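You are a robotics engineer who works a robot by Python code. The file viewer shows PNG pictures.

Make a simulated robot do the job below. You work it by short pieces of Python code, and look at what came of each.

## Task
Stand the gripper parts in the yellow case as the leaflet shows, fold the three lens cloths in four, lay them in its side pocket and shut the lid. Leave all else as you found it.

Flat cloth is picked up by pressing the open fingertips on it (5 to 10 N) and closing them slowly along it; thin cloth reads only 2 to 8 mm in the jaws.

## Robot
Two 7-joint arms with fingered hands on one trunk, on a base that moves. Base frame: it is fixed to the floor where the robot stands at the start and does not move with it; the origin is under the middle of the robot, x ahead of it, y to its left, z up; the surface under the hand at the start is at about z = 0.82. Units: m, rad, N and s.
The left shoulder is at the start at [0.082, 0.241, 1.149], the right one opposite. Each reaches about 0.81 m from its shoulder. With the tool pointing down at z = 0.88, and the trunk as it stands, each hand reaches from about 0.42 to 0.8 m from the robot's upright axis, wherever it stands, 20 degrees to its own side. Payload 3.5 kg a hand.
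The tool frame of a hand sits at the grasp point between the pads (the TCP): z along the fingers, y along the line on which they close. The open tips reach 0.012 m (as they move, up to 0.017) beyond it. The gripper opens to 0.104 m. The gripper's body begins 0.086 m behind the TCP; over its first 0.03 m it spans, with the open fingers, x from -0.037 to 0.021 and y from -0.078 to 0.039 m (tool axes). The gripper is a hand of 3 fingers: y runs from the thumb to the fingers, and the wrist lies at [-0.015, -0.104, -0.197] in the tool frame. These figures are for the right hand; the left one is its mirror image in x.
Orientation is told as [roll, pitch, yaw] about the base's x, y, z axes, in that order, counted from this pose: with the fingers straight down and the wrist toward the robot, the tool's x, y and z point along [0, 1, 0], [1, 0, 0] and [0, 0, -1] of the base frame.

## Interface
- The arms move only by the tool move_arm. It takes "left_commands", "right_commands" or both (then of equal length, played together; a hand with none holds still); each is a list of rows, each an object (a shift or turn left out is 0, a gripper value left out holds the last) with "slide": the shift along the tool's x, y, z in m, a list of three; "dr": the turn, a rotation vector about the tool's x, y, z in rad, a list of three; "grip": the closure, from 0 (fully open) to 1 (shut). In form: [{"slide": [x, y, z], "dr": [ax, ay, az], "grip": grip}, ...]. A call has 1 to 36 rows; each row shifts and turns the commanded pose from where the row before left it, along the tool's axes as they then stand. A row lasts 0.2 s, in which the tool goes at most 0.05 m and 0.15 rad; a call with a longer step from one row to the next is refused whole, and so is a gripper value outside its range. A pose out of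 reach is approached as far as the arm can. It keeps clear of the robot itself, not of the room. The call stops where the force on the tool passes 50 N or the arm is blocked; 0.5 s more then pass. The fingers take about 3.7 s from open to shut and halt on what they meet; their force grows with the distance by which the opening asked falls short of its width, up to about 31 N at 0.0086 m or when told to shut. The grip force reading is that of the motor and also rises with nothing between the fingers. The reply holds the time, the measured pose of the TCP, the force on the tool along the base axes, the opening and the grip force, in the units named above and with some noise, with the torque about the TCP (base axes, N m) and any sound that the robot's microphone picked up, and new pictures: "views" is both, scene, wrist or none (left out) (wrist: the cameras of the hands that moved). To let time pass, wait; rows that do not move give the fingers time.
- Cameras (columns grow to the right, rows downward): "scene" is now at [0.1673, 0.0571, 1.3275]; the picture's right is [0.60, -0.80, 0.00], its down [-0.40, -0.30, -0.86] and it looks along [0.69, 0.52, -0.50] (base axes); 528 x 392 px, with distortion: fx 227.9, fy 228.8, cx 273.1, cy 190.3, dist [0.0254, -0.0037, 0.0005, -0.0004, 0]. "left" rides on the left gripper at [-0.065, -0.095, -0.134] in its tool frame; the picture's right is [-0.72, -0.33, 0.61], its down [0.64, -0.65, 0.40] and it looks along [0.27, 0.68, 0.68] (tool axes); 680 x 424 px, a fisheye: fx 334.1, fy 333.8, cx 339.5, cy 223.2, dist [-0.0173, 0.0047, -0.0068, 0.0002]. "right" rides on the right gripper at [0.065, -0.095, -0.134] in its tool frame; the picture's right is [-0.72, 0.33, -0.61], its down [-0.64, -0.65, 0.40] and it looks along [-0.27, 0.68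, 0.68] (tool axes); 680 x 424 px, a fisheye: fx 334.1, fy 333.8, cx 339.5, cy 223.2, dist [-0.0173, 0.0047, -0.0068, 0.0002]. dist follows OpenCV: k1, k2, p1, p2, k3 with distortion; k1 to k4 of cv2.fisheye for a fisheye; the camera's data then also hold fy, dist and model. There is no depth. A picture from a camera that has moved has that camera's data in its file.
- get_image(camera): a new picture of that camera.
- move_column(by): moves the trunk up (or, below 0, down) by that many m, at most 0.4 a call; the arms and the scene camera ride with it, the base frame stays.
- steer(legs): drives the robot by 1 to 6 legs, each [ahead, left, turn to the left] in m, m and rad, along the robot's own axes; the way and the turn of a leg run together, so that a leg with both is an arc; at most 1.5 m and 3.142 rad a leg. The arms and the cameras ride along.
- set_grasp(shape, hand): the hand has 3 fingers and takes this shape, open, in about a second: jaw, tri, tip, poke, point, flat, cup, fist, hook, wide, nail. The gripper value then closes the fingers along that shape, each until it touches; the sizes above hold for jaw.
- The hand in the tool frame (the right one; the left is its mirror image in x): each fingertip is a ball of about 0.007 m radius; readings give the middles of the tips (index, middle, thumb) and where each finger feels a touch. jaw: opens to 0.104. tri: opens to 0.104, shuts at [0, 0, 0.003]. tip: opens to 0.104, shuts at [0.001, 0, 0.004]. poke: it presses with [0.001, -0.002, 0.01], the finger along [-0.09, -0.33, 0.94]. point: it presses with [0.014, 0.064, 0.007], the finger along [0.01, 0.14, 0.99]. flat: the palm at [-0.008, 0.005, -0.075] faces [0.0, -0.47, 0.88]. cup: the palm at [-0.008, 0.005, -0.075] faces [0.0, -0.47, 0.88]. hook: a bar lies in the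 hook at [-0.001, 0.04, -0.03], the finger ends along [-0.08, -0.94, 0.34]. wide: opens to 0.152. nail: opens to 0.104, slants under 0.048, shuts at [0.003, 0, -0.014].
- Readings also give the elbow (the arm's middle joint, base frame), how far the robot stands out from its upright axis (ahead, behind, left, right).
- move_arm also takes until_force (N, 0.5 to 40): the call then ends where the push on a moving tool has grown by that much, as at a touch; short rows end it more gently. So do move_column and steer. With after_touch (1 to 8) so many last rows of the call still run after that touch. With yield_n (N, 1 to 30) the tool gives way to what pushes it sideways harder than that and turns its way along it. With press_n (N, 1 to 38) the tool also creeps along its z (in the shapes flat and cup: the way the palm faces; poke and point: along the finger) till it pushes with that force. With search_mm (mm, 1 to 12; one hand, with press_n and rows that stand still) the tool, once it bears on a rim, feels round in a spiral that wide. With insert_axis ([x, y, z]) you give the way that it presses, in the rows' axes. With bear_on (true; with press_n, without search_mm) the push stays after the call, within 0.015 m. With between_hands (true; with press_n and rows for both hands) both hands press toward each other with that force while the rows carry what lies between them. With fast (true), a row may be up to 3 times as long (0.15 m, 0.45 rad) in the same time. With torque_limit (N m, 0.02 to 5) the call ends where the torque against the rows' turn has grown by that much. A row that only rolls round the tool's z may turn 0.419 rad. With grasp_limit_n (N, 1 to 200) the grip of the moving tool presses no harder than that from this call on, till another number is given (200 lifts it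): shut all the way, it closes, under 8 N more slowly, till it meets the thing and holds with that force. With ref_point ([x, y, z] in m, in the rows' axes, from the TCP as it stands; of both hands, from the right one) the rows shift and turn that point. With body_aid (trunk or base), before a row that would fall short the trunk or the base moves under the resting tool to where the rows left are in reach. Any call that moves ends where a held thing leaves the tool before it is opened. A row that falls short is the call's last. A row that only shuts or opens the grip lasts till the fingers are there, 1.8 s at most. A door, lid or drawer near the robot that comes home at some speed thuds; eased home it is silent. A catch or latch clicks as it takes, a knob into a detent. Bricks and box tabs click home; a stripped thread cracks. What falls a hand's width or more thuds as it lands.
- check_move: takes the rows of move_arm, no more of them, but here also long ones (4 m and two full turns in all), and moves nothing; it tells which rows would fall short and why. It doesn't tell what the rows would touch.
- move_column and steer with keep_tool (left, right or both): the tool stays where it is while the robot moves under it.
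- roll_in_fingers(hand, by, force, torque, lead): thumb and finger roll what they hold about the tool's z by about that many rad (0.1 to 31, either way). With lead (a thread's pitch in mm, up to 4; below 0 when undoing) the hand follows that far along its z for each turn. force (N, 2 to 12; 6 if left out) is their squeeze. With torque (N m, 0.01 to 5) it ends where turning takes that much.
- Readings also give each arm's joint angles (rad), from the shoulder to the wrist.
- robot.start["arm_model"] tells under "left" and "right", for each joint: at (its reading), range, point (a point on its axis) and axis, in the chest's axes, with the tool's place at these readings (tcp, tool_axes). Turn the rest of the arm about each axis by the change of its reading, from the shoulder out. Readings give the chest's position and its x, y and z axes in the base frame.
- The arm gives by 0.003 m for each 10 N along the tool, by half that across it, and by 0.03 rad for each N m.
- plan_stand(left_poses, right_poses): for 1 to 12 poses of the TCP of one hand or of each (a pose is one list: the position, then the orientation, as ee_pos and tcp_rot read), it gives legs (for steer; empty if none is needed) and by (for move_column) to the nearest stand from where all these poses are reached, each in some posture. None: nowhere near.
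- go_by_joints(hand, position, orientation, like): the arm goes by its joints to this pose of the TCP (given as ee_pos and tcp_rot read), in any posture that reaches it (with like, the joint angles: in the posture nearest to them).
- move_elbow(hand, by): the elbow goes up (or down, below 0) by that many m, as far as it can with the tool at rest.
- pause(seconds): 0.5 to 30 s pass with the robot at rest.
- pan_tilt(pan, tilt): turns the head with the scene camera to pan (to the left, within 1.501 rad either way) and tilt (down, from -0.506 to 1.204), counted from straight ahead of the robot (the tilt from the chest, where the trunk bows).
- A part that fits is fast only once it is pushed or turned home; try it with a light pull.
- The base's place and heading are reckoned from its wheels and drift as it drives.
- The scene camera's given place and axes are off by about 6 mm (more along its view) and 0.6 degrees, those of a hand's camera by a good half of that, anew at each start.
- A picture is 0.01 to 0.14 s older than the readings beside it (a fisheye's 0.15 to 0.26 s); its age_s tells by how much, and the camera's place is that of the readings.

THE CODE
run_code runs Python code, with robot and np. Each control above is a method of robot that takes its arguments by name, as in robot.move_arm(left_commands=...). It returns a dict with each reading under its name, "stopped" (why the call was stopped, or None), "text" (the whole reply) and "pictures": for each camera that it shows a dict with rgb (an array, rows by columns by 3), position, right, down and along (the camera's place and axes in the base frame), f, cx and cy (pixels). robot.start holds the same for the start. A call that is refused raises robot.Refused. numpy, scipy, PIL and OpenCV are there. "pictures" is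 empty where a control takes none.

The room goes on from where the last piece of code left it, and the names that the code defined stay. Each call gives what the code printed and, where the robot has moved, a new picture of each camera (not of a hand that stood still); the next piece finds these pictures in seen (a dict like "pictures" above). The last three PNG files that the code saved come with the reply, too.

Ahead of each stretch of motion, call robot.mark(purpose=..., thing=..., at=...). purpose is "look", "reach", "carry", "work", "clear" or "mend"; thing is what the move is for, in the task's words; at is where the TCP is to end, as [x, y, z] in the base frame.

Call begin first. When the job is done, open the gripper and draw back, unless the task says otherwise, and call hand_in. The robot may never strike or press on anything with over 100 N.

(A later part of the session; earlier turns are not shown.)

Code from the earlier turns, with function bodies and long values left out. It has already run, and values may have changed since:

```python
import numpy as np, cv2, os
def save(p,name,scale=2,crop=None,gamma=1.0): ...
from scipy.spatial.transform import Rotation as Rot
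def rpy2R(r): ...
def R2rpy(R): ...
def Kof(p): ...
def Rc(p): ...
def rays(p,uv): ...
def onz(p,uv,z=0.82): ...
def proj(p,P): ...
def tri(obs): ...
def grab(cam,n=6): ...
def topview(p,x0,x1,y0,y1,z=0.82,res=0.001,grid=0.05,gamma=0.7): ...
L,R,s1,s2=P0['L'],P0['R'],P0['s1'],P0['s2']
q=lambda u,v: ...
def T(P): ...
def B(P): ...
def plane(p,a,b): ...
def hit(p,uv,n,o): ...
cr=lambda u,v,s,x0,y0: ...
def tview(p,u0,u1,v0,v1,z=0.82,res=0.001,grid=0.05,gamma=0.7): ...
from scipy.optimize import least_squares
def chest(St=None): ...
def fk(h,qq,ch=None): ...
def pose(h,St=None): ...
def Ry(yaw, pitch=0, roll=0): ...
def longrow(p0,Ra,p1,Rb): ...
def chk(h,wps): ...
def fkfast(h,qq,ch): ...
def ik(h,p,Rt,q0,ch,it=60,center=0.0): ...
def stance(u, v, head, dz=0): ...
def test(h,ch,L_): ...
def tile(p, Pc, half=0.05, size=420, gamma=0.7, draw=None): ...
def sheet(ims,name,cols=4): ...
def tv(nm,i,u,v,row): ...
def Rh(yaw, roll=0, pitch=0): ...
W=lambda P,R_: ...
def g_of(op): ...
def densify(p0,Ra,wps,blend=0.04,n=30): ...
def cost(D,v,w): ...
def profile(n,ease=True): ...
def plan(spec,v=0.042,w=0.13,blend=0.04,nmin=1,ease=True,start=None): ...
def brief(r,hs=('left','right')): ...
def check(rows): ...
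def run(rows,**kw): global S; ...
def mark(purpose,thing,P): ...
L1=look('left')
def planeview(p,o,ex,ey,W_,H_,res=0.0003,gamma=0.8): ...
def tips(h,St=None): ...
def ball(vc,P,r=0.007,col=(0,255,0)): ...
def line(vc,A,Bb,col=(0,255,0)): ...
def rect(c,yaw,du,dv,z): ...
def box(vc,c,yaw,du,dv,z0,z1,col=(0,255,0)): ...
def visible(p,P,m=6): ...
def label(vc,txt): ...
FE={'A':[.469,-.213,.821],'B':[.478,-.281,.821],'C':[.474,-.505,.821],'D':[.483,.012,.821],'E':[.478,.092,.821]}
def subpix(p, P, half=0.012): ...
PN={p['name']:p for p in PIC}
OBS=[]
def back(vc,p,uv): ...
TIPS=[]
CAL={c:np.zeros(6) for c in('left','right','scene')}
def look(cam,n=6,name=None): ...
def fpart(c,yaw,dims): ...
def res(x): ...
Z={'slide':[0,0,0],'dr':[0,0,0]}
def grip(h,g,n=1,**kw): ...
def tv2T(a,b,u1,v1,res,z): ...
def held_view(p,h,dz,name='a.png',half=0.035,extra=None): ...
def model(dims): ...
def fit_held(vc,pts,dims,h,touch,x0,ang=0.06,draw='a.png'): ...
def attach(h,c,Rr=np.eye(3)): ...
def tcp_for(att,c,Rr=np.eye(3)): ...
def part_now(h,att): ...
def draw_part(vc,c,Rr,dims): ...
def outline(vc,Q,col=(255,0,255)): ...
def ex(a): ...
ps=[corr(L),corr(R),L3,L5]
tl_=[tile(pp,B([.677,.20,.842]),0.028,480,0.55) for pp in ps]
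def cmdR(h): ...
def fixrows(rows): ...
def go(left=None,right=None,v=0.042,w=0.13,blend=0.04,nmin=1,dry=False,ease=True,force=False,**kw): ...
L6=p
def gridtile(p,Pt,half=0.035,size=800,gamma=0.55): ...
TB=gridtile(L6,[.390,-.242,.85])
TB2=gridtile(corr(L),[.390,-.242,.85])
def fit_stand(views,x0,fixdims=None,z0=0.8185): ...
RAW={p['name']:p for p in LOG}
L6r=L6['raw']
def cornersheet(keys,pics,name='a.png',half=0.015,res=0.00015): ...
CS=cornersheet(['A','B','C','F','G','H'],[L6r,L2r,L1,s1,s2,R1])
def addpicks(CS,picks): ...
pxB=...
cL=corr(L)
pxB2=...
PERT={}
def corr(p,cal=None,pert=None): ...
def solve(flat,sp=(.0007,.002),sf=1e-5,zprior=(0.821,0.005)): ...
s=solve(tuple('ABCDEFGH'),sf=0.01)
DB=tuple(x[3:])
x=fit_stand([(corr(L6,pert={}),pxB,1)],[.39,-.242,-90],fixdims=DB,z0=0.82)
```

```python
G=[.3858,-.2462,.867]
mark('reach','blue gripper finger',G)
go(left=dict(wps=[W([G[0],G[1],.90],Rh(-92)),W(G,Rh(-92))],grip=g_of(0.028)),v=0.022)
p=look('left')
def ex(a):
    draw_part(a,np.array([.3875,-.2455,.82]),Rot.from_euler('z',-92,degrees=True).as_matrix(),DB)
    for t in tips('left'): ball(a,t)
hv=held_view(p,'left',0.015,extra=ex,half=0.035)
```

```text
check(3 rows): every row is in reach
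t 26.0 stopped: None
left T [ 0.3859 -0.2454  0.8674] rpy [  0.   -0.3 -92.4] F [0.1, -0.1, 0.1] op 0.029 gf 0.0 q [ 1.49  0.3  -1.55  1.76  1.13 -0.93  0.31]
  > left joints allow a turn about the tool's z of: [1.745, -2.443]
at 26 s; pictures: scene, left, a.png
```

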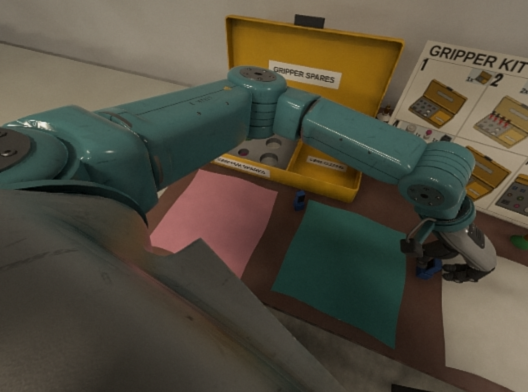

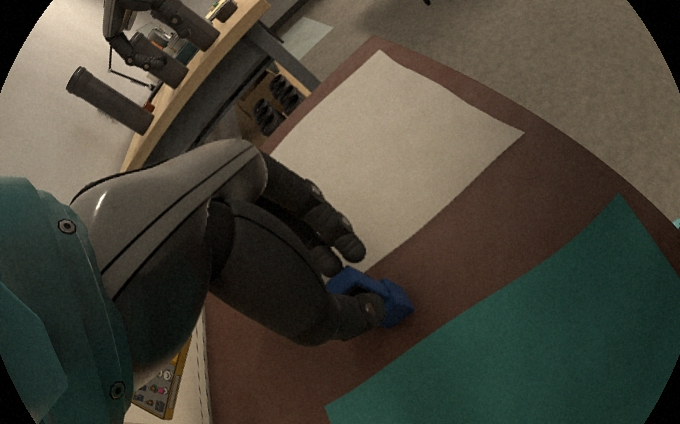

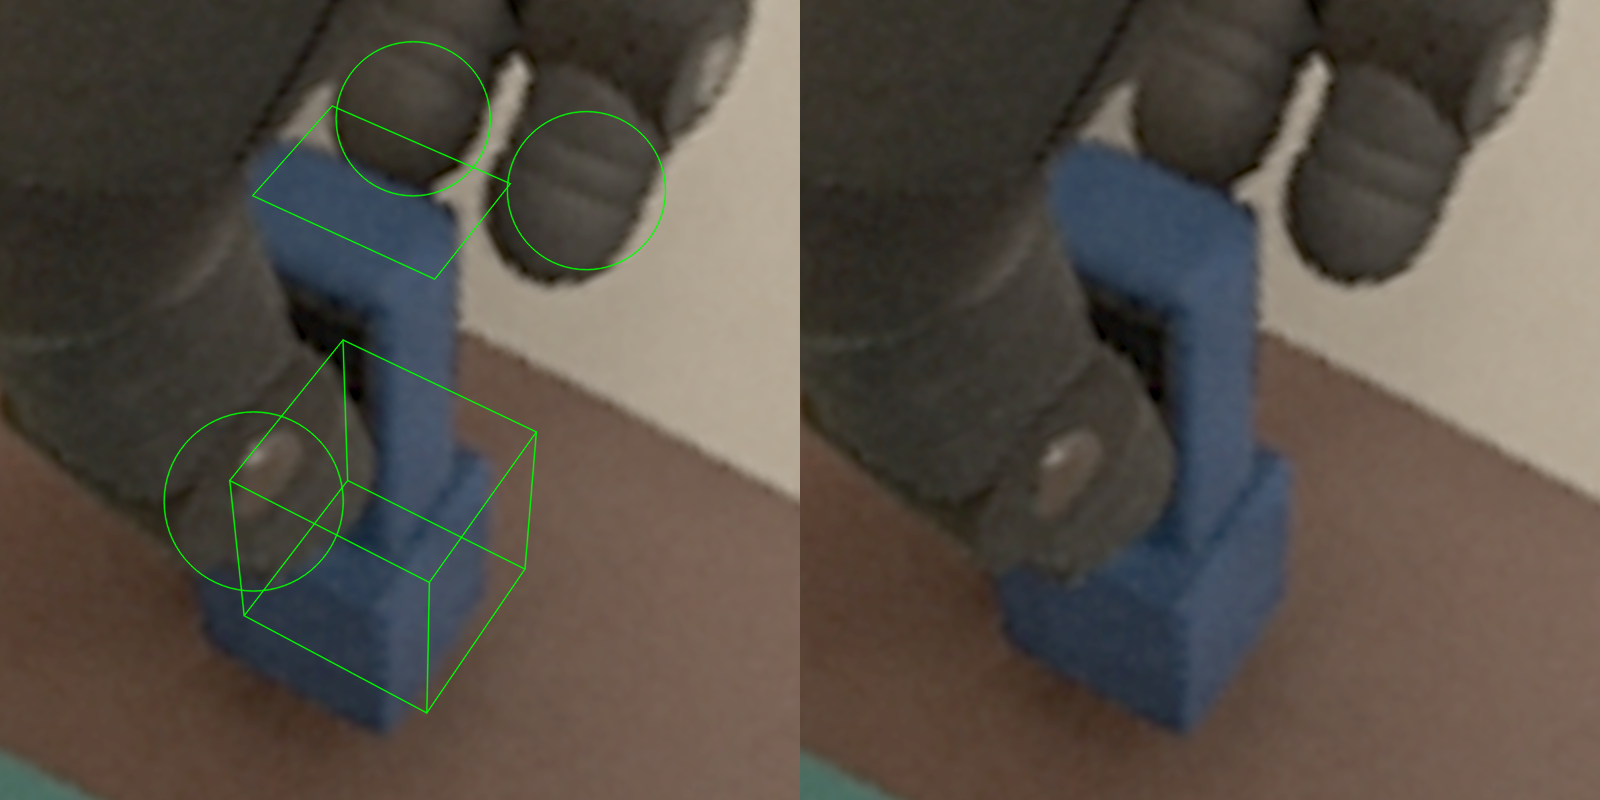

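```python
A_=[]
for i in range(6):
    r=robot.get_image(camera='left'); pp=r['pictures']['left']; A_.append(np.r_[pp['position'],pp['along'],pp['right']])
print(np.array(A_)); print(r.keys()); print(p['raw']['position'],p['raw']['along'])
p_,R_=pose('left'); print(R_.T@(p['raw']['position']-p_), R_.T@p['raw']['along'])
p9,R9=L6r['tool']; print(R9.T@(L6r['position']-p9), R9.T@L6r['along'])
p9,R9=L1['tool']; print(R9.T@(L1['position']-p9), R9.T@L1['along'])
pxB3={k:back(hv,p,v) for k,v in dict(t2=(460,208),t3=(390,305),m_fr=(385,608),m_br=(493,462),b_fl=(203,637),b_fr=(385,738),b_br=(484,595)).items()}
L7=p
x=fit_stand([(corr(L7,pert={}),pxB3,1)],[.39,-.242,-90],fixdims=DB,z0=0.82)
for k in('t2','b_fr','b_fl','m_br'): print(k,T(tri([(corr(L7,pert={}),pxB3[k]),(corr(L6,pert={}),pxB[k])])[0]),tri([(corr(L7,pert={}),pxB3[k]),(corr(L6,pert={}),pxB[k])])[1])
```

```text
[[ 0.3578 -0.0091  1.0011  0.4887 -0.5507 -0.6768 -0.7889  0.0523 -0.6122]
 [ 0.3578 -0.0091  1.0011  0.4887 -0.5507 -0.6768 -0.7889  0.0523 -0.6122]
 [ 0.3578 -0.0091  1.0011  0.4887 -0.5507 -0.6768 -0.7889  0.0523 -0.6122]
 [ 0.3578 -0.0091  1.0011  0.4887 -0.5507 -0.6768 -0.7889  0.0523 -0.6122]
 [ 0.3578 -0.0091  1.0011  0.4887 -0.5507 -0.6768 -0.7889  0.0523 -0.6122]
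 [ 0.3578 -0.0091  1.0011  0.4887 -0.5507 -0.6768 -0.7889  0.0523 -0.6122]]
dict_keys(['stopped', 'text', 'taken', 'pictures'])
[ 0.3578 -0.0091  1.0011] [ 0.4887 -0.5507 -0.6768]
[-0.0636 -0.0951 -0.1342] [0.2663 0.683  0.6802]
[-0.0639 -0.0951 -0.1341] [0.2669 0.683  0.6799]
[-0.0646 -0.0938 -0.1343] [0.2678 0.682  0.6806]
[  0.3895  -0.2412 -92.1661] res 1.0
t2 [ 0.383  -0.2556  0.8694] [0.0024, 0.0024]
b_fr [ 0.3811 -0.2387  0.8077] [0.0024, 0.0024]
b_fl [ 0.4014 -0.2371  0.8138] [0.0025, 0.0025]
m_br [ 0.3803 -0.2588  0.8312] [0.0022, 0.0022]
at 26 s; pictures: none, as the robot has not moved
```

```python
S=robot.pause(seconds=0.5); brief(S,('left',))
p=look('left'); print(p['raw']['position'],p['raw']['along'],p['age_s'],L7['age_s'],L6['age_s'])
d=np.abs(p['rgb'].astype(int)-L7['rgb']).astype(np.uint8)
save(np.clip(d.astype(int)*6,0,255).astype(np.uint8),'b.png',2)
hv=held_view(p,'left',0.015,extra=ex,half=0.035)
```

```text
t 26.5 stopped: None
left T [ 0.3858 -0.2455  0.8676] rpy [ -0.1  -0.3 -92.3] F [0.2, 0.1, 0.4] op 0.0292 gf 0.1 q [ 1.49  0.3  -1.55  1.75  1.13 -0.93  0.31]
  > left_mean force: [0.18, 0.07, 0.24]
  > right_mean force: [-0.31, -0.05, -0.06]
[ 0.3578 -0.0094  1.0014] [ 0.489  -0.5501 -0.6771] 0.213 0.238 0.227
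at 26 s; pictures: scene, b.png, a.png
```

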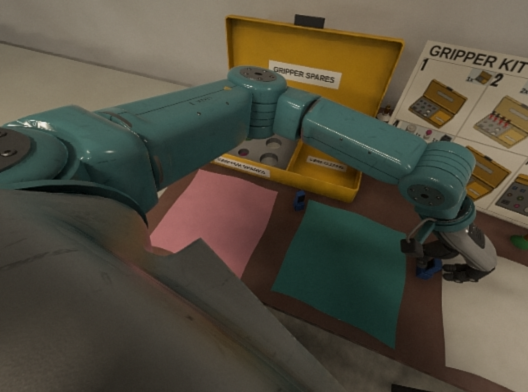

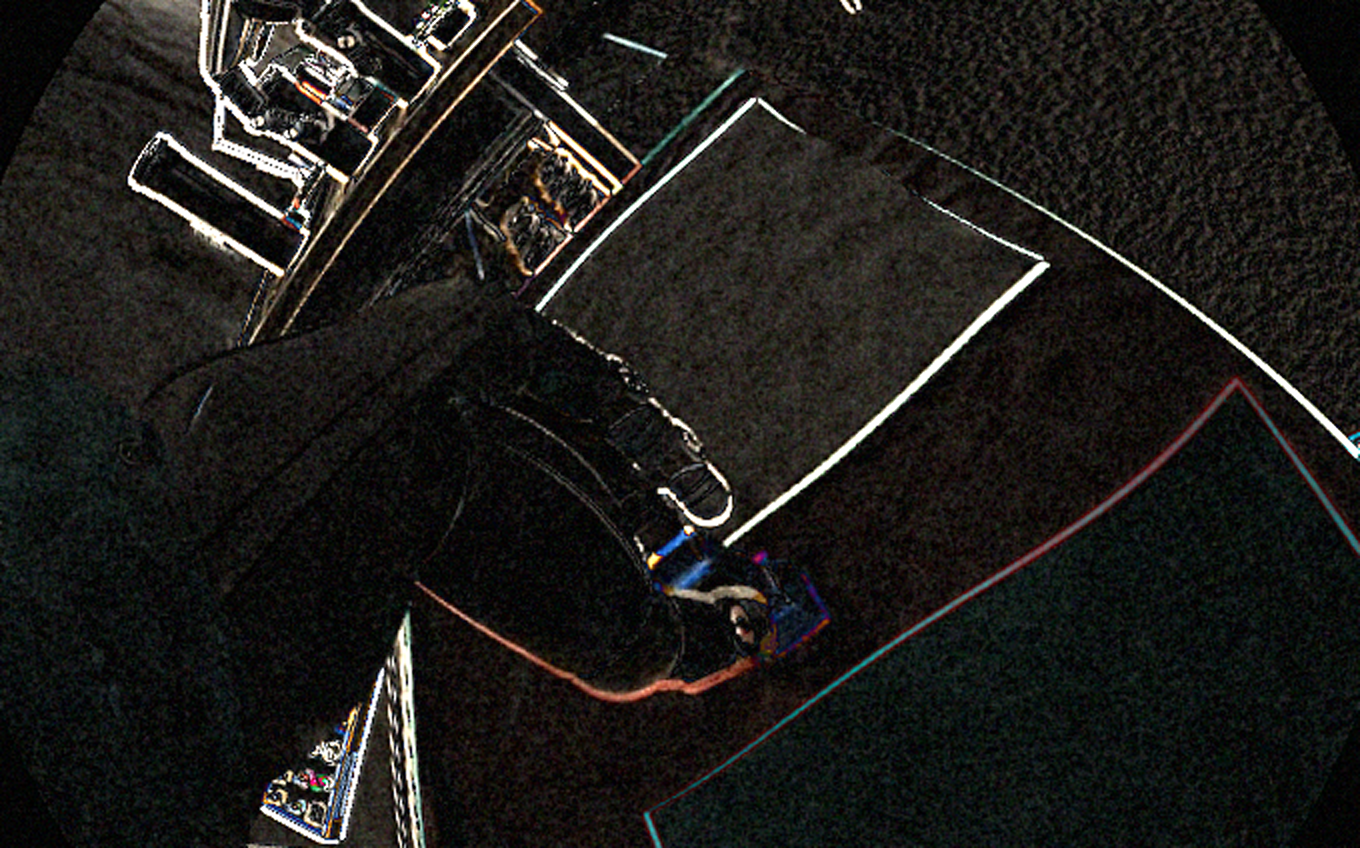

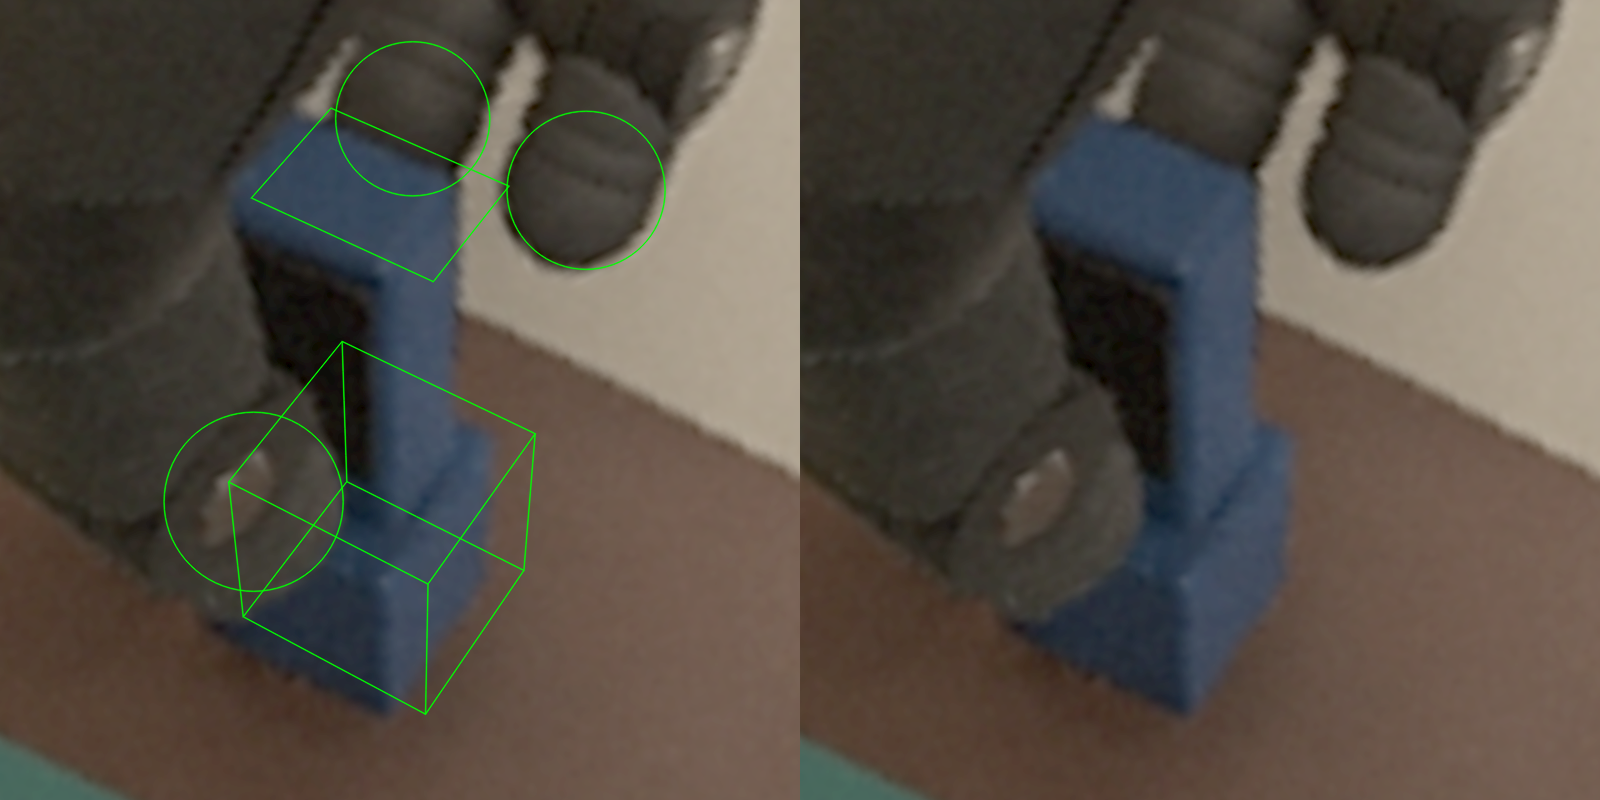

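```python
L8=p; L8r=p['raw']; PN[L8r['name']]=L8r; print(L8r['name'])
LAG={'L1','R1','l2','l4','l7','l9'}
_look=look
def look(cam,n=6,name=None,wait=True):
    global S
    if wait and 'left_mean force' not in S or wait and not S.get('_paused'):
        S=robot.pause(seconds=0.5); S['_paused']=True
    return _look(cam,n,name)
CS=cornersheet(['A','F','G','H'],[L8r,s1])
vc=tile(L8r,L8r['tips'][:2].mean(0),0.02,400,0.6); L8r['tt']=dict(vc); sheet([label(vc,'')],'b.png',1)
```

```text
l11
at 26 s; pictures: a.png, b.png
```

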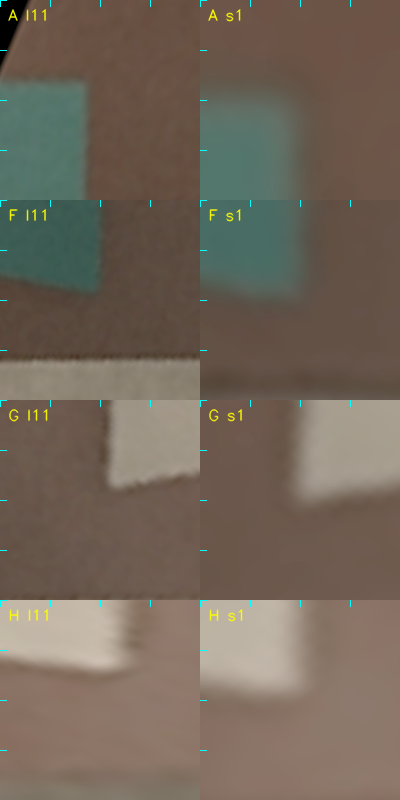

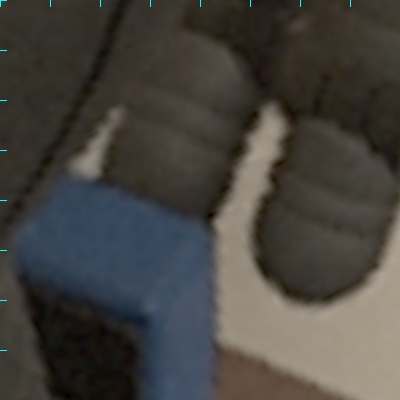

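```python
addpicks(CS,{'A':dict(l11=(87,82)),'F':dict(l11=(100,95)),'G':dict(l11=(108,90)),'H':dict(l11=(127,72))})
TIPS=[t for t in TIPS if t[0]['name']!='l9']+[(L8r,L8r['tips'][0],back(L8r['tt'],L8r,(318,238)))]
import inspect
def solve(flat,sp=(.0005,.001),sf=1e-5,zprior=(0.821,0.003)):
    names=list(FE); cams=['left','right','scene']; pn=sorted({p['name'] for p,_,_ in OBS}); n0=22; n1=n0+3*len(names)
    def unpack(x): return {c:x[7*i:7*i+7] for i,c in enumerate(cams)},{k:x[n0+3*i:n0+3+3*i] for i,k in enumerate(names)},{k:x[n1+6*i:n1+6*i+6] for i,k in enumerate(pn)}
    def res(x):
        cal,X,pe=unpack(x); r=[]; cc={}
        for p,k,uv in OBS:
            if p['name'] not in cc: cc[p['name']]=corr(p,cal,pe)
            r+=list((proj(cc[p['name']],B(X[k]))-uv)/0.4)
        for p,P,uv in TIPS: r+=list((proj(corr(p,cal,{}),P)-uv)/1.2)
        for c in cams: r+=list(cal[c][:6]/(np.array([.006,.006,.009,.01,.01,.01])*(1 if c=='scene' else .6)))+[cal[c][6]/sf]
        for k in pn: r+=list(pe[k]/np.repeat((.003,.004) if k in LAG else sp,3))
        for k in flat: r.append((X[k][2]-x[21])/0.0005)
        r.append((x[21]-zprior[0])/zprior[1])
        return np.array(r)
    x0=np.r_[np.concatenate([np.r_[CAL[c][:6],0] for c in cams]),0.821,np.concatenate([FE[k] for k in names]),np.zeros(6*len(pn))]
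    s=least_squares(res,x0,x_scale=0.001,max_nfev=10)
    cal,X,pe=unpack(s.x); CAL.update(cal); PERT.update(pe)
    for k in names: FE[k]=list(X[k])
    for c in cams: print(c,CAL[c])
    print('cloth z',s.x[21],'cost',s.cost,'rms',np.sqrt(np.mean(s.fun[:2*len(OBS)]**2))*.4,'tips',(s.fun[2*len(OBS):2*len(OBS)+2*len(TIPS)]*1.2).round(1))
    for k in pn: print(' ',k,PERT[k])
    return s
pxB4={k:back(hv,L8,v) for k,v in dict(t1=(290,115),t4=(230,195),t2=(460,180),t3=(390,272),m_fr=(385,580),m_br=(495,437),b_fl=(205,620),b_fr=(386,718),b_br=(486,572)).items()}
s=solve(tuple('ABCDEFGH'))
print({k:np.round(v,4) for k,v in FE.items()})
x=fit_stand([(corr(L8),pxB4,1),(corr(L),pxB2,0.6)],[.39,-.242,-90,.018,.02,.01,.016,.02,.06],z0=0.82)
DB=tuple(x[3:])
x=fit_stand([(corr(L8,pert={}),pxB4,1)],[.39,-.242,-90],fixdims=DB,z0=0.82)
p_,R_=pose('left'); print(R_.T@(B([x[0],x[1],.863])-p_))
```

```text
left [-0.0026  0.0039 -0.001   0.0004  0.0007  0.0039 -0.    ]
right [-0.0019 -0.0002 -0.0023 -0.0023 -0.0007  0.0057 -0.    ]
scene [ 0.0022  0.0001 -0.002  -0.0058  0.0006  0.0091 -0.    ]
cloth z 0.8208461849575778 cost 19.767241375976493 rms 0.1436095295278307 tips [-0.   1.5 -0.5 -0.6  0.3  0.7 -0.3  0.2 -0.3  0.  -0.2 -1.5  0.4  0.4 -0.5  0.6  0.  -1.7]
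  L [-0.     -0.0002  0.     -0.0004 -0.      0.0005]
  L1 [-0.0018  0.0007  0.0015  0.0007  0.0015 -0.0001]
  R [ 0.0001  0.0001 -0.      0.     -0.0002  0.0001]
  R1 [ 0.  0.  0.  0. -0.  0.]
  l11 [ 0.0002  0.0003 -0.     -0.     -0.0004 -0.0008]
  l2 [-0.001  -0.0005 -0.0002 -0.0004  0.0001 -0.0004]
  l4 [-0.0005 -0.0008 -0.0005 -0.0004  0.0003  0.0002]
  l7 [ 0.0013 -0.0005  0.0004 -0.0004 -0.     -0.0001]
  l9 [-0.002   0.0027 -0.0028  0.0066  0.0034  0.0079]
  s1 [ 0.0002 -0.0001 -0.     -0.0003 -0.0003  0.0005]
  s2 [-0.0002  0.0001  0.      0.0002  0.0003 -0.0004]
{'A': array([ 0.4706, -0.2126,  0.8207]), 'B': array([ 0.4786, -0.2778,  0.8209]), 'C': array([ 0.4783, -0.5075,  0.8209]), 'D': array([0.483 , 0.0162, 0.8209]), 'E': array([0.4776, 0.0951, 0.8208]), 'F': array([ 0.2391, -0.1993,  0.821 ]), 'G': array([ 0.2464, -0.2771,  0.8209]), 'H': array([ 0.2462, -0.5067,  0.8208]), 'P2fl': array([0.6624, 0.2156, 0.846 ]), 'P2fr': array([0.663 , 0.184 , 0.8451]), 'P2bl': array([0.6889, 0.2162, 0.8453]), 'P2br': array([0.688 , 0.1839, 0.8465])}
[  0.3902  -0.2435 -91.412    0.0191   0.0206   0.0107   0.0152   0.0229   0.0579] res 2.4
[  0.3904  -0.2442 -92.1852] res 1.6
[ 0.0045 -0.0015  0.0046]
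at 26 s; pictures: none, as the robot has not moved
```

```python
r=run({'left':[{'slide':[0.0025,-0.0005,0],'dr':[0,0,0]},dict(Z),dict(Z,grip=1.0)]},grasp_limit_n=12)
assert 0.005<r['left_opening']<0.016
mark('carry','blue gripper finger',[.676,.259,.88])
go(left=dict(wps=[W([.388,-.246,.95],Rh(-92)),W([.54,.0,1.0],Rh(-45)),W([.665,.25,.975],Rh(0)),W([.676,.258,.925],Rh(0))]),blend=0.05)
p=L9=look('left')
hv=held_view(p,'left',0.025,half=0.04)
sheet([tview(p,0.60,0.72,0.11,0.34,z=0.846,res=0.0002,grid=0.02,gamma=0.55)],'b.png',1)
```

```text
t 28.3 stopped: None
left T [ 0.3882 -0.2456  0.8676] rpy [ -0.1  -0.3 -92.3] F [0.1, 0.3, 0.4] op 0.008 gf 11.6 q [ 1.49  0.3  -1.55  1.75  1.14 -0.93  0.3 ]
  > left_mean force: [0.34, 0.27, 0.35]
  > left_touch: [[-0.0052, 0.0058, 0.0043], [0.0093, 0.0065, 0.0037], [0.0007, -0.0093, 0.0024]]
  > right_mean force: [-0.37, -0.03, -0.05]
  > left joints allow a turn about the tool's z of: [1.745, -2.443]
check(18 rows): every row is in reach
t 32.3 stopped: None
left T [0.6767 0.2584 0.9248] rpy [0.3 0.2 0. ] F [0.3, 0.0, -0.1] op 0.0088 gf 12.5 q [ 1.49  1.44 -1.38  1.76  1.05 -1.06  0.86]
  > left_touch: [[-0.0042, 0.0065, 0.0041], [0.0091, 0.0055, 0.0031], [-0.0007, -0.0097, 0.003]]
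  > left joints allow a turn about the tool's z of: [1.92, -2.443]
at 33 s; pictures: scene, left, a.png, b.png
```

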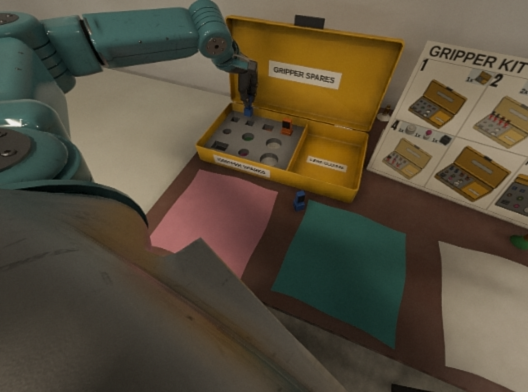

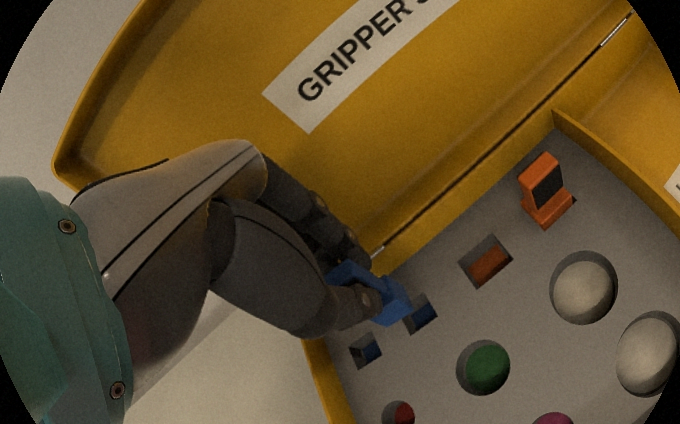

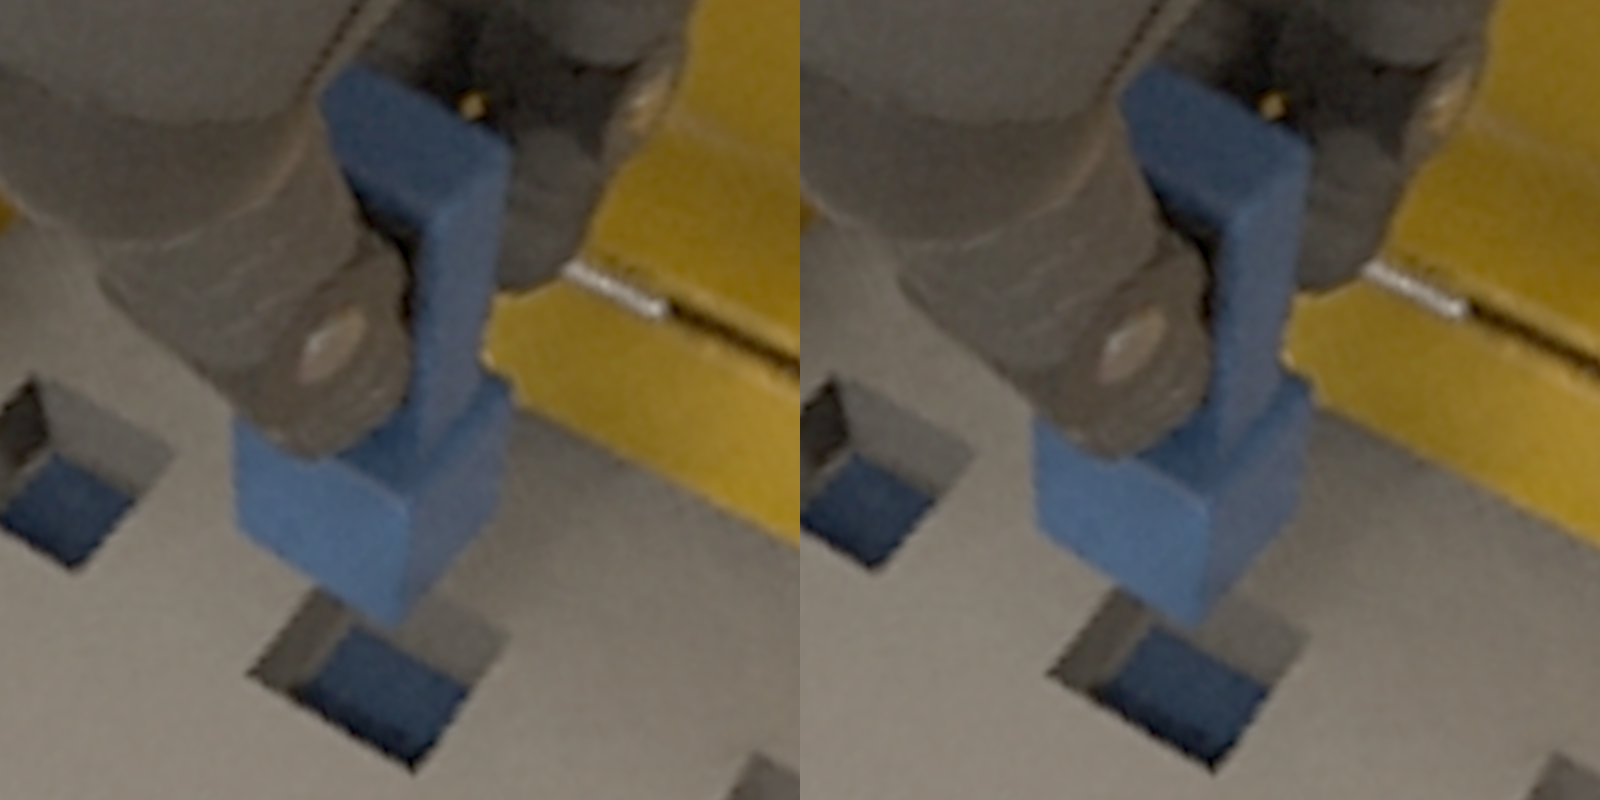

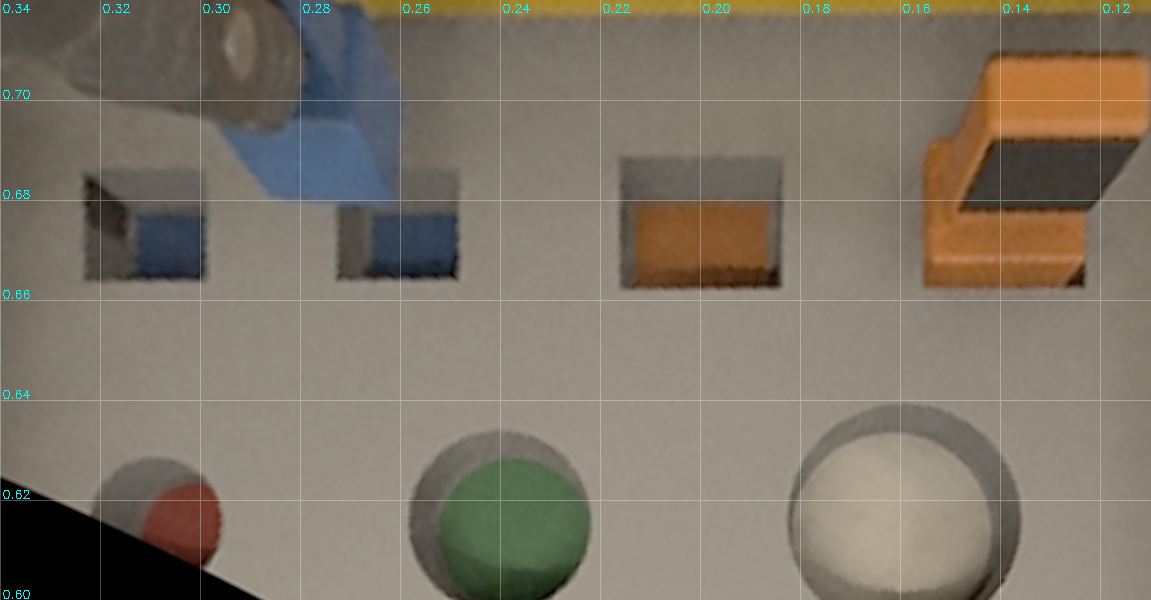

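```python
DB=(.018,.020,.0105,.0155,.0225,.058); DO=(.022,.028,.0105,.022,.0225,.058)
pts={'t1':(350,62),'t2':(512,145),'t3':(438,212),'b_fl':(237,526),'b_fr':(398,630),'m_fr':(408,503),'m_br':(515,388),'b_br':(497,510)}
c,Rr=fit_held(hv,pts,DB,'left',S['left_touch'],np.array([.675,.26,.879,0,0,0]))
att=attach('left',c,Rr)
def ex(a):
    draw_part(a,*part_now('left',att),DB); outline(a,rect([.675,.2605],0,.022,.024,.8465))
held_view(p,'left',0.025,extra=ex,half=0.04);
```

```text
base centre [0.6726 0.2599 0.881 ] rot deg [ 1.5  3.  -2.2] maxres 1.5 rel TCP [-0.0038  0.0016 -0.044 ]
at 33 s; pictures: a.png
```

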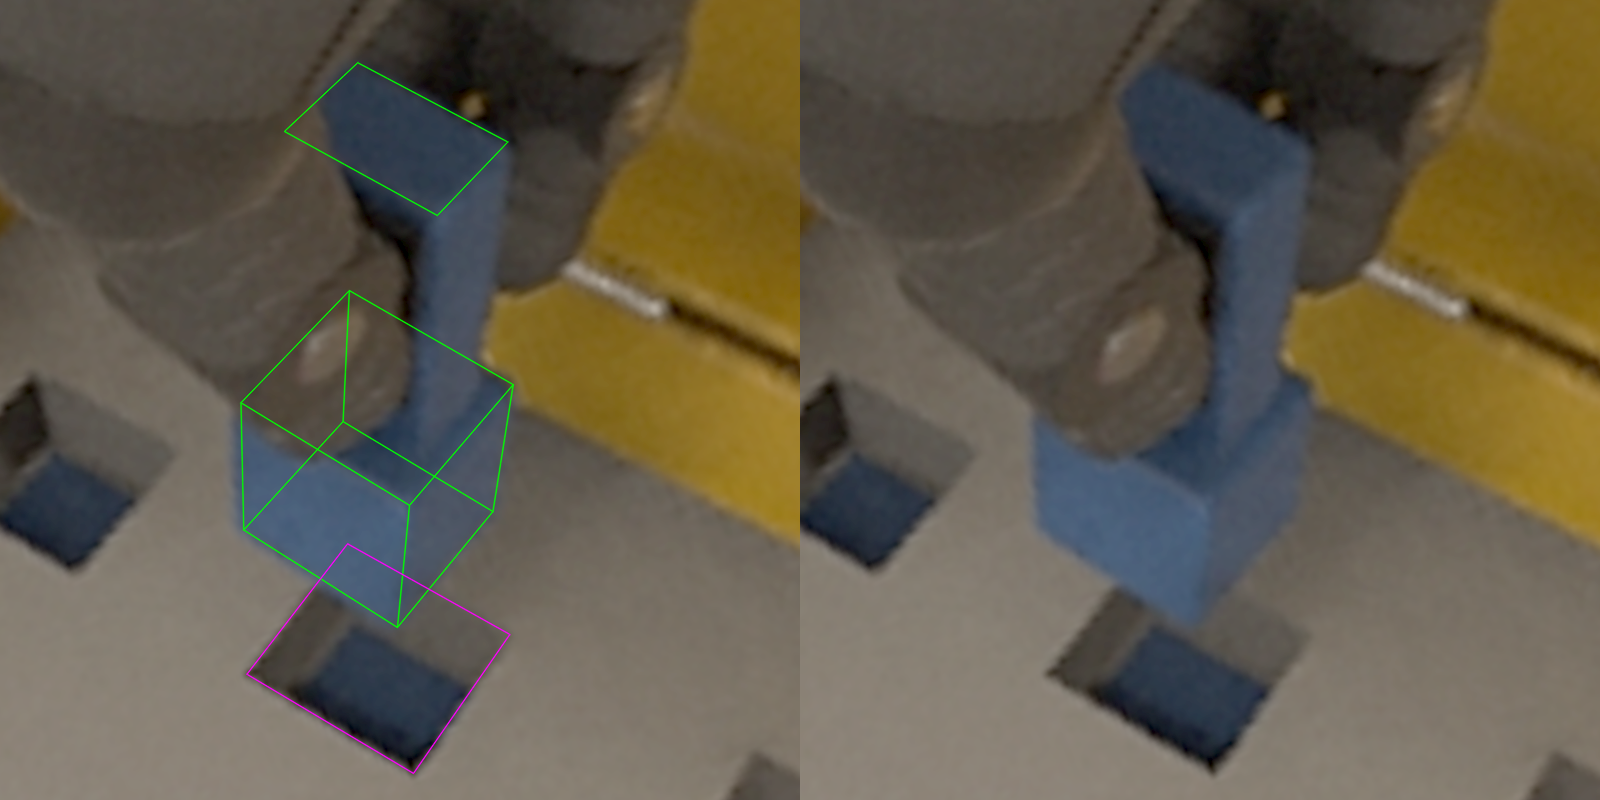

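```python
go(left=dict(wps=[tcp_for(att,[.675,.2605,.851])]),v=0.015)
p=look('left'); print(part_now('left',att)[0])
hv=held_view(p,'left',0.03,extra=ex,half=0.035)
```

```text
check(2 rows): every row is in reach
t 33.7 stopped: None
left T [0.6762 0.2599 0.8949] rpy [-1.6 -2.9  2.4] F [0.8, -0.1, 0.1] op 0.0088 gf 11.9 q [ 1.41  1.46 -1.41  1.8   0.92 -0.94  1.03]
  > left_touch: [[-0.0053, 0.0065, 0.0044], [0.009, 0.0058, 0.0032], [-0.0003, -0.0092, 0.0034]]
  > left joints allow a turn about the tool's z of: [2.094, -2.618]
[0.6747 0.2598 0.8508]
at 34 s; pictures: scene, left, a.png
```

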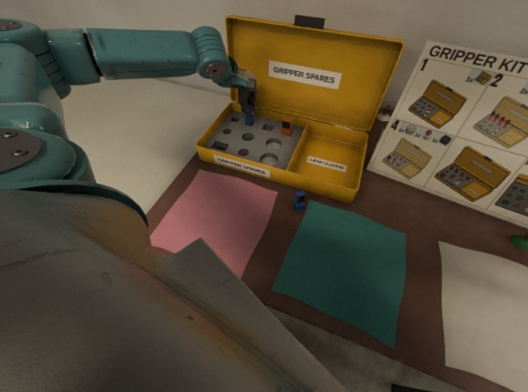

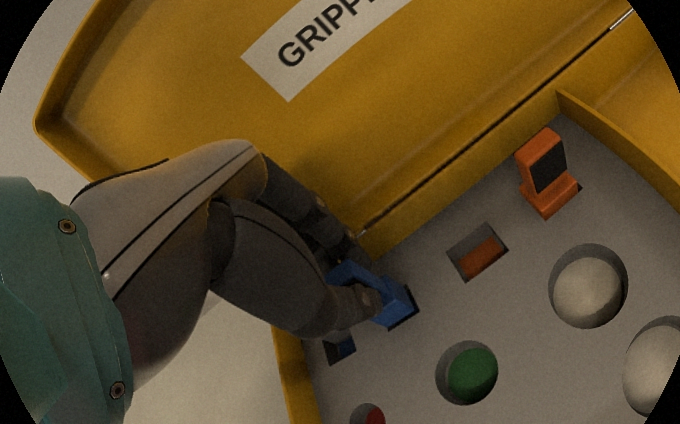

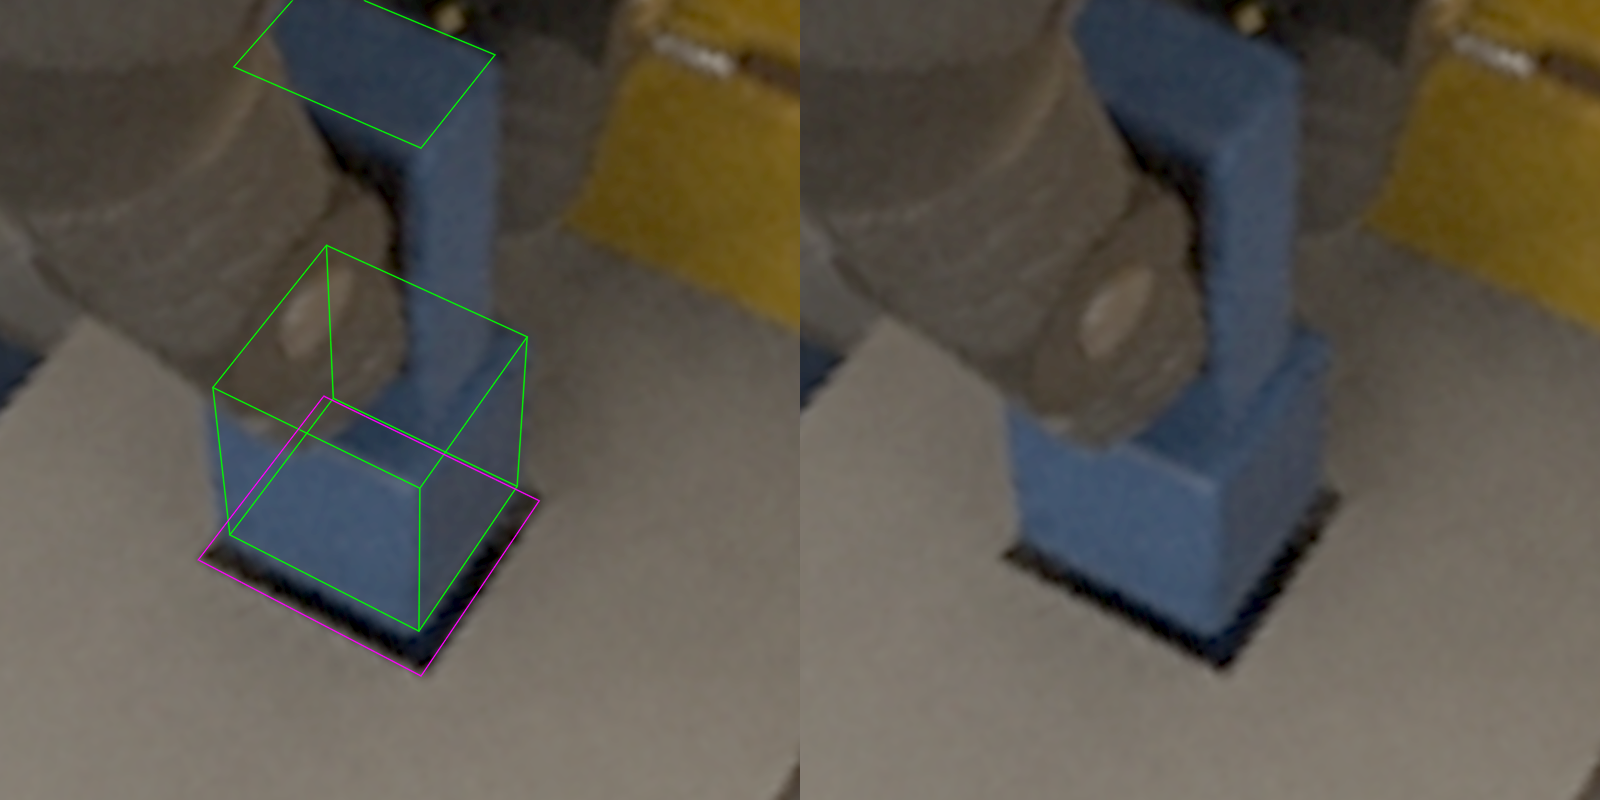

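```python
go(left=dict(wps=[tcp_for(att,[.6753,.2603,.825])]),v=0.004,ease=False,until_force=4)
print(part_now('left',att)[0])
p=look('left'); hv=held_view(p,'left',0.02,extra=ex,half=0.035)
```

```text
check(7 rows): every row is in reach
t 36.0 stopped: stopped in row 7 (left hand): the force on the tool changed by as much as was asked; the commanded pose now lies on the row's line, as far along as the tool got
left T [0.6762 0.2598 0.8788] rpy [-1.5 -2.9  2.4] F [-1.0, 0.1, 0.9] op 0.0097 gf 12.1 q [ 1.37  1.44 -1.43  1.78  0.89 -0.91  1.06]
  > left_touch: [[-0.0073, 0.0043, 0.004], [0.0081, 0.0057, 0.0028], [-0.0012, -0.0089, 0.0028]]
  > left joints allow a turn about the tool's z of: [1.92, -2.443]
  > stopped in row 7 (left hand): the force on the tool changed by as much as was asked; the commanded pose now lies on the row's line, as far along as the tool got
[0.6747 0.26   0.8346]
at 36 s; pictures: scene, left, a.png
```

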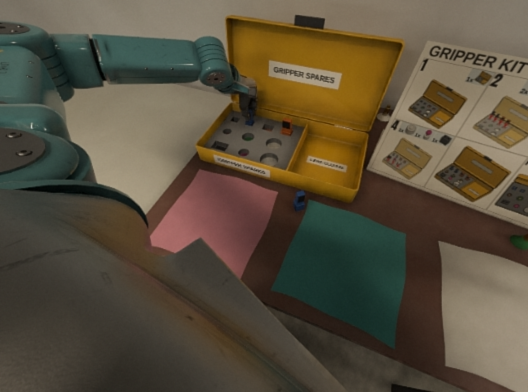

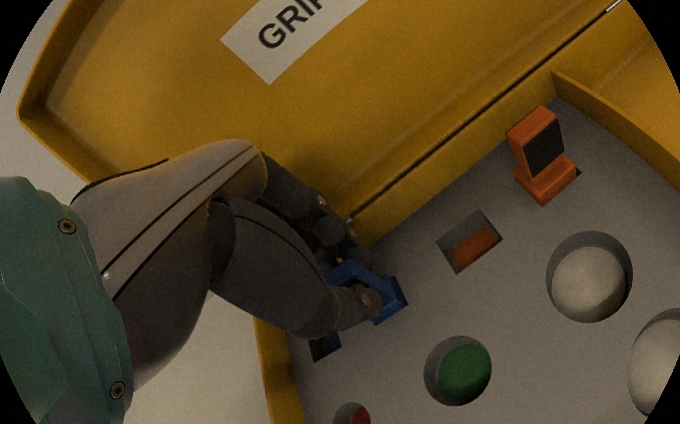

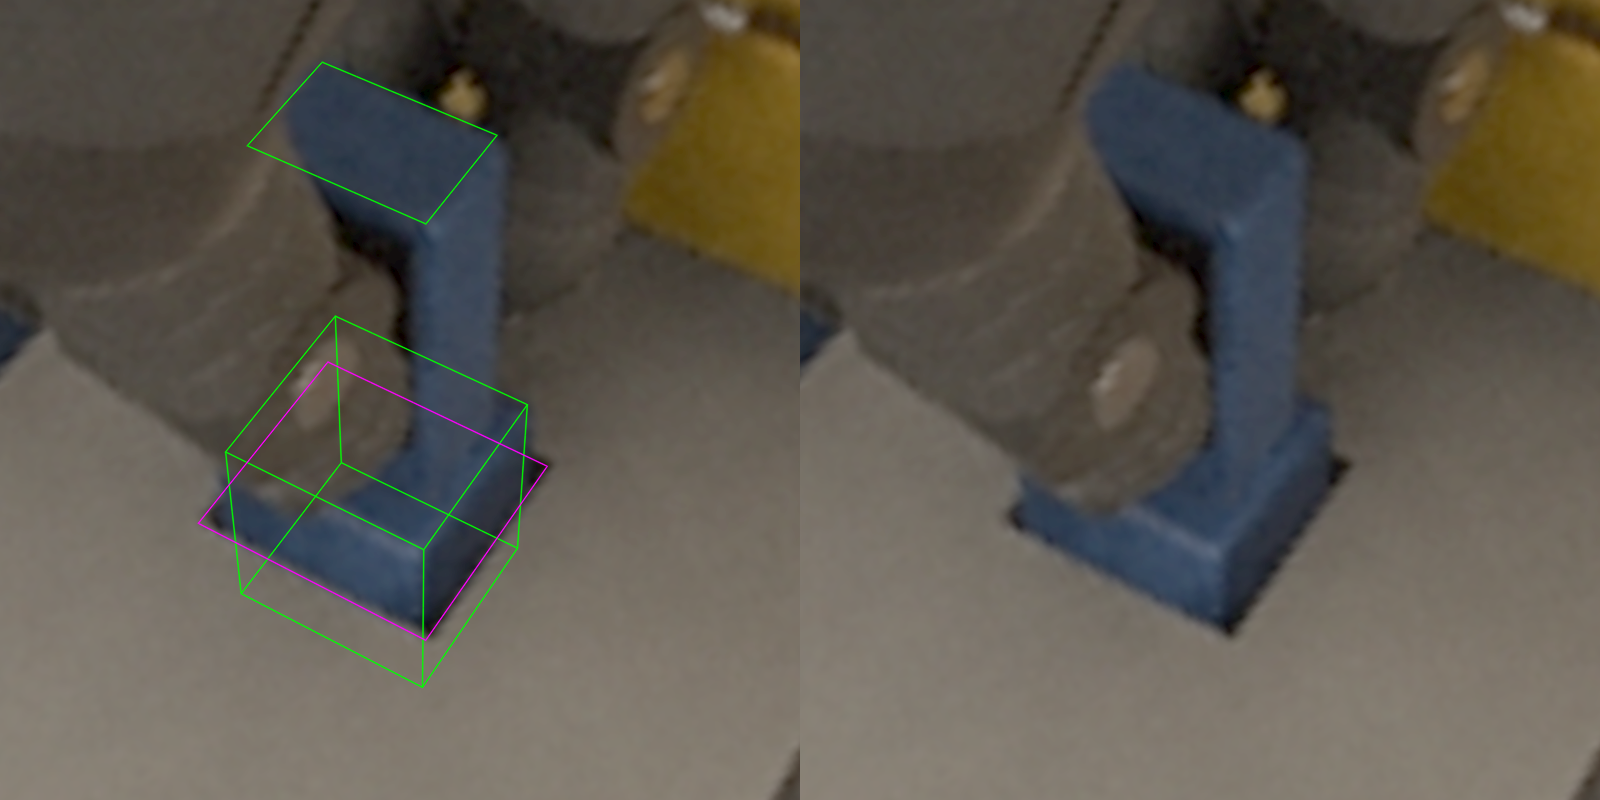

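```python
mark('clear','blue gripper finger',[.676,.26,.95])
r=grip('left',g_of(0.023))
mark('reach','second blue gripper finger',[.453,.034,.925])
go(left=dict(wps=[W([.676,.26,.955],Rh(0)),W([.52,.07,.965],Rh(22)),W([.454,.033,.925],Rh(36))],grip=g_of(0.030),gfrom=0.35),blend=0.045)
p=L10=look('left')
TB=gridtile(p,[.453,.034,.85]); sheet([TB],'a.png',1)
```

```text
t 37.7 stopped: None
left T [0.6766 0.2595 0.8786] rpy [-1.6 -2.9  2.4] F [0.2, 0.2, 0.2] op 0.0227 gf 0.0 q [ 1.37  1.44 -1.43  1.78  0.89 -0.9   1.06]
  > left_mean force: [-0.19, 0.16, 0.23]
  > right_mean force: [-0.49, -0.25, 0.05]
  > left joints allow a turn about the tool's z of: [1.92, -2.443]
check(11 rows): every row is in reach
t 40.4 stopped: None
left T [0.4538 0.033  0.9253] rpy [ 0.4  0.  35.7] F [0.2, 0.3, 0.2] op 0.0286 gf 0.1 q [ 1.84  0.65 -1.78  2.33  1.24 -1.99  2.65]
  > left joints allow a turn about the tool's z of: [0.524, -0.349]
at 41 s; pictures: scene, left, a.png
```

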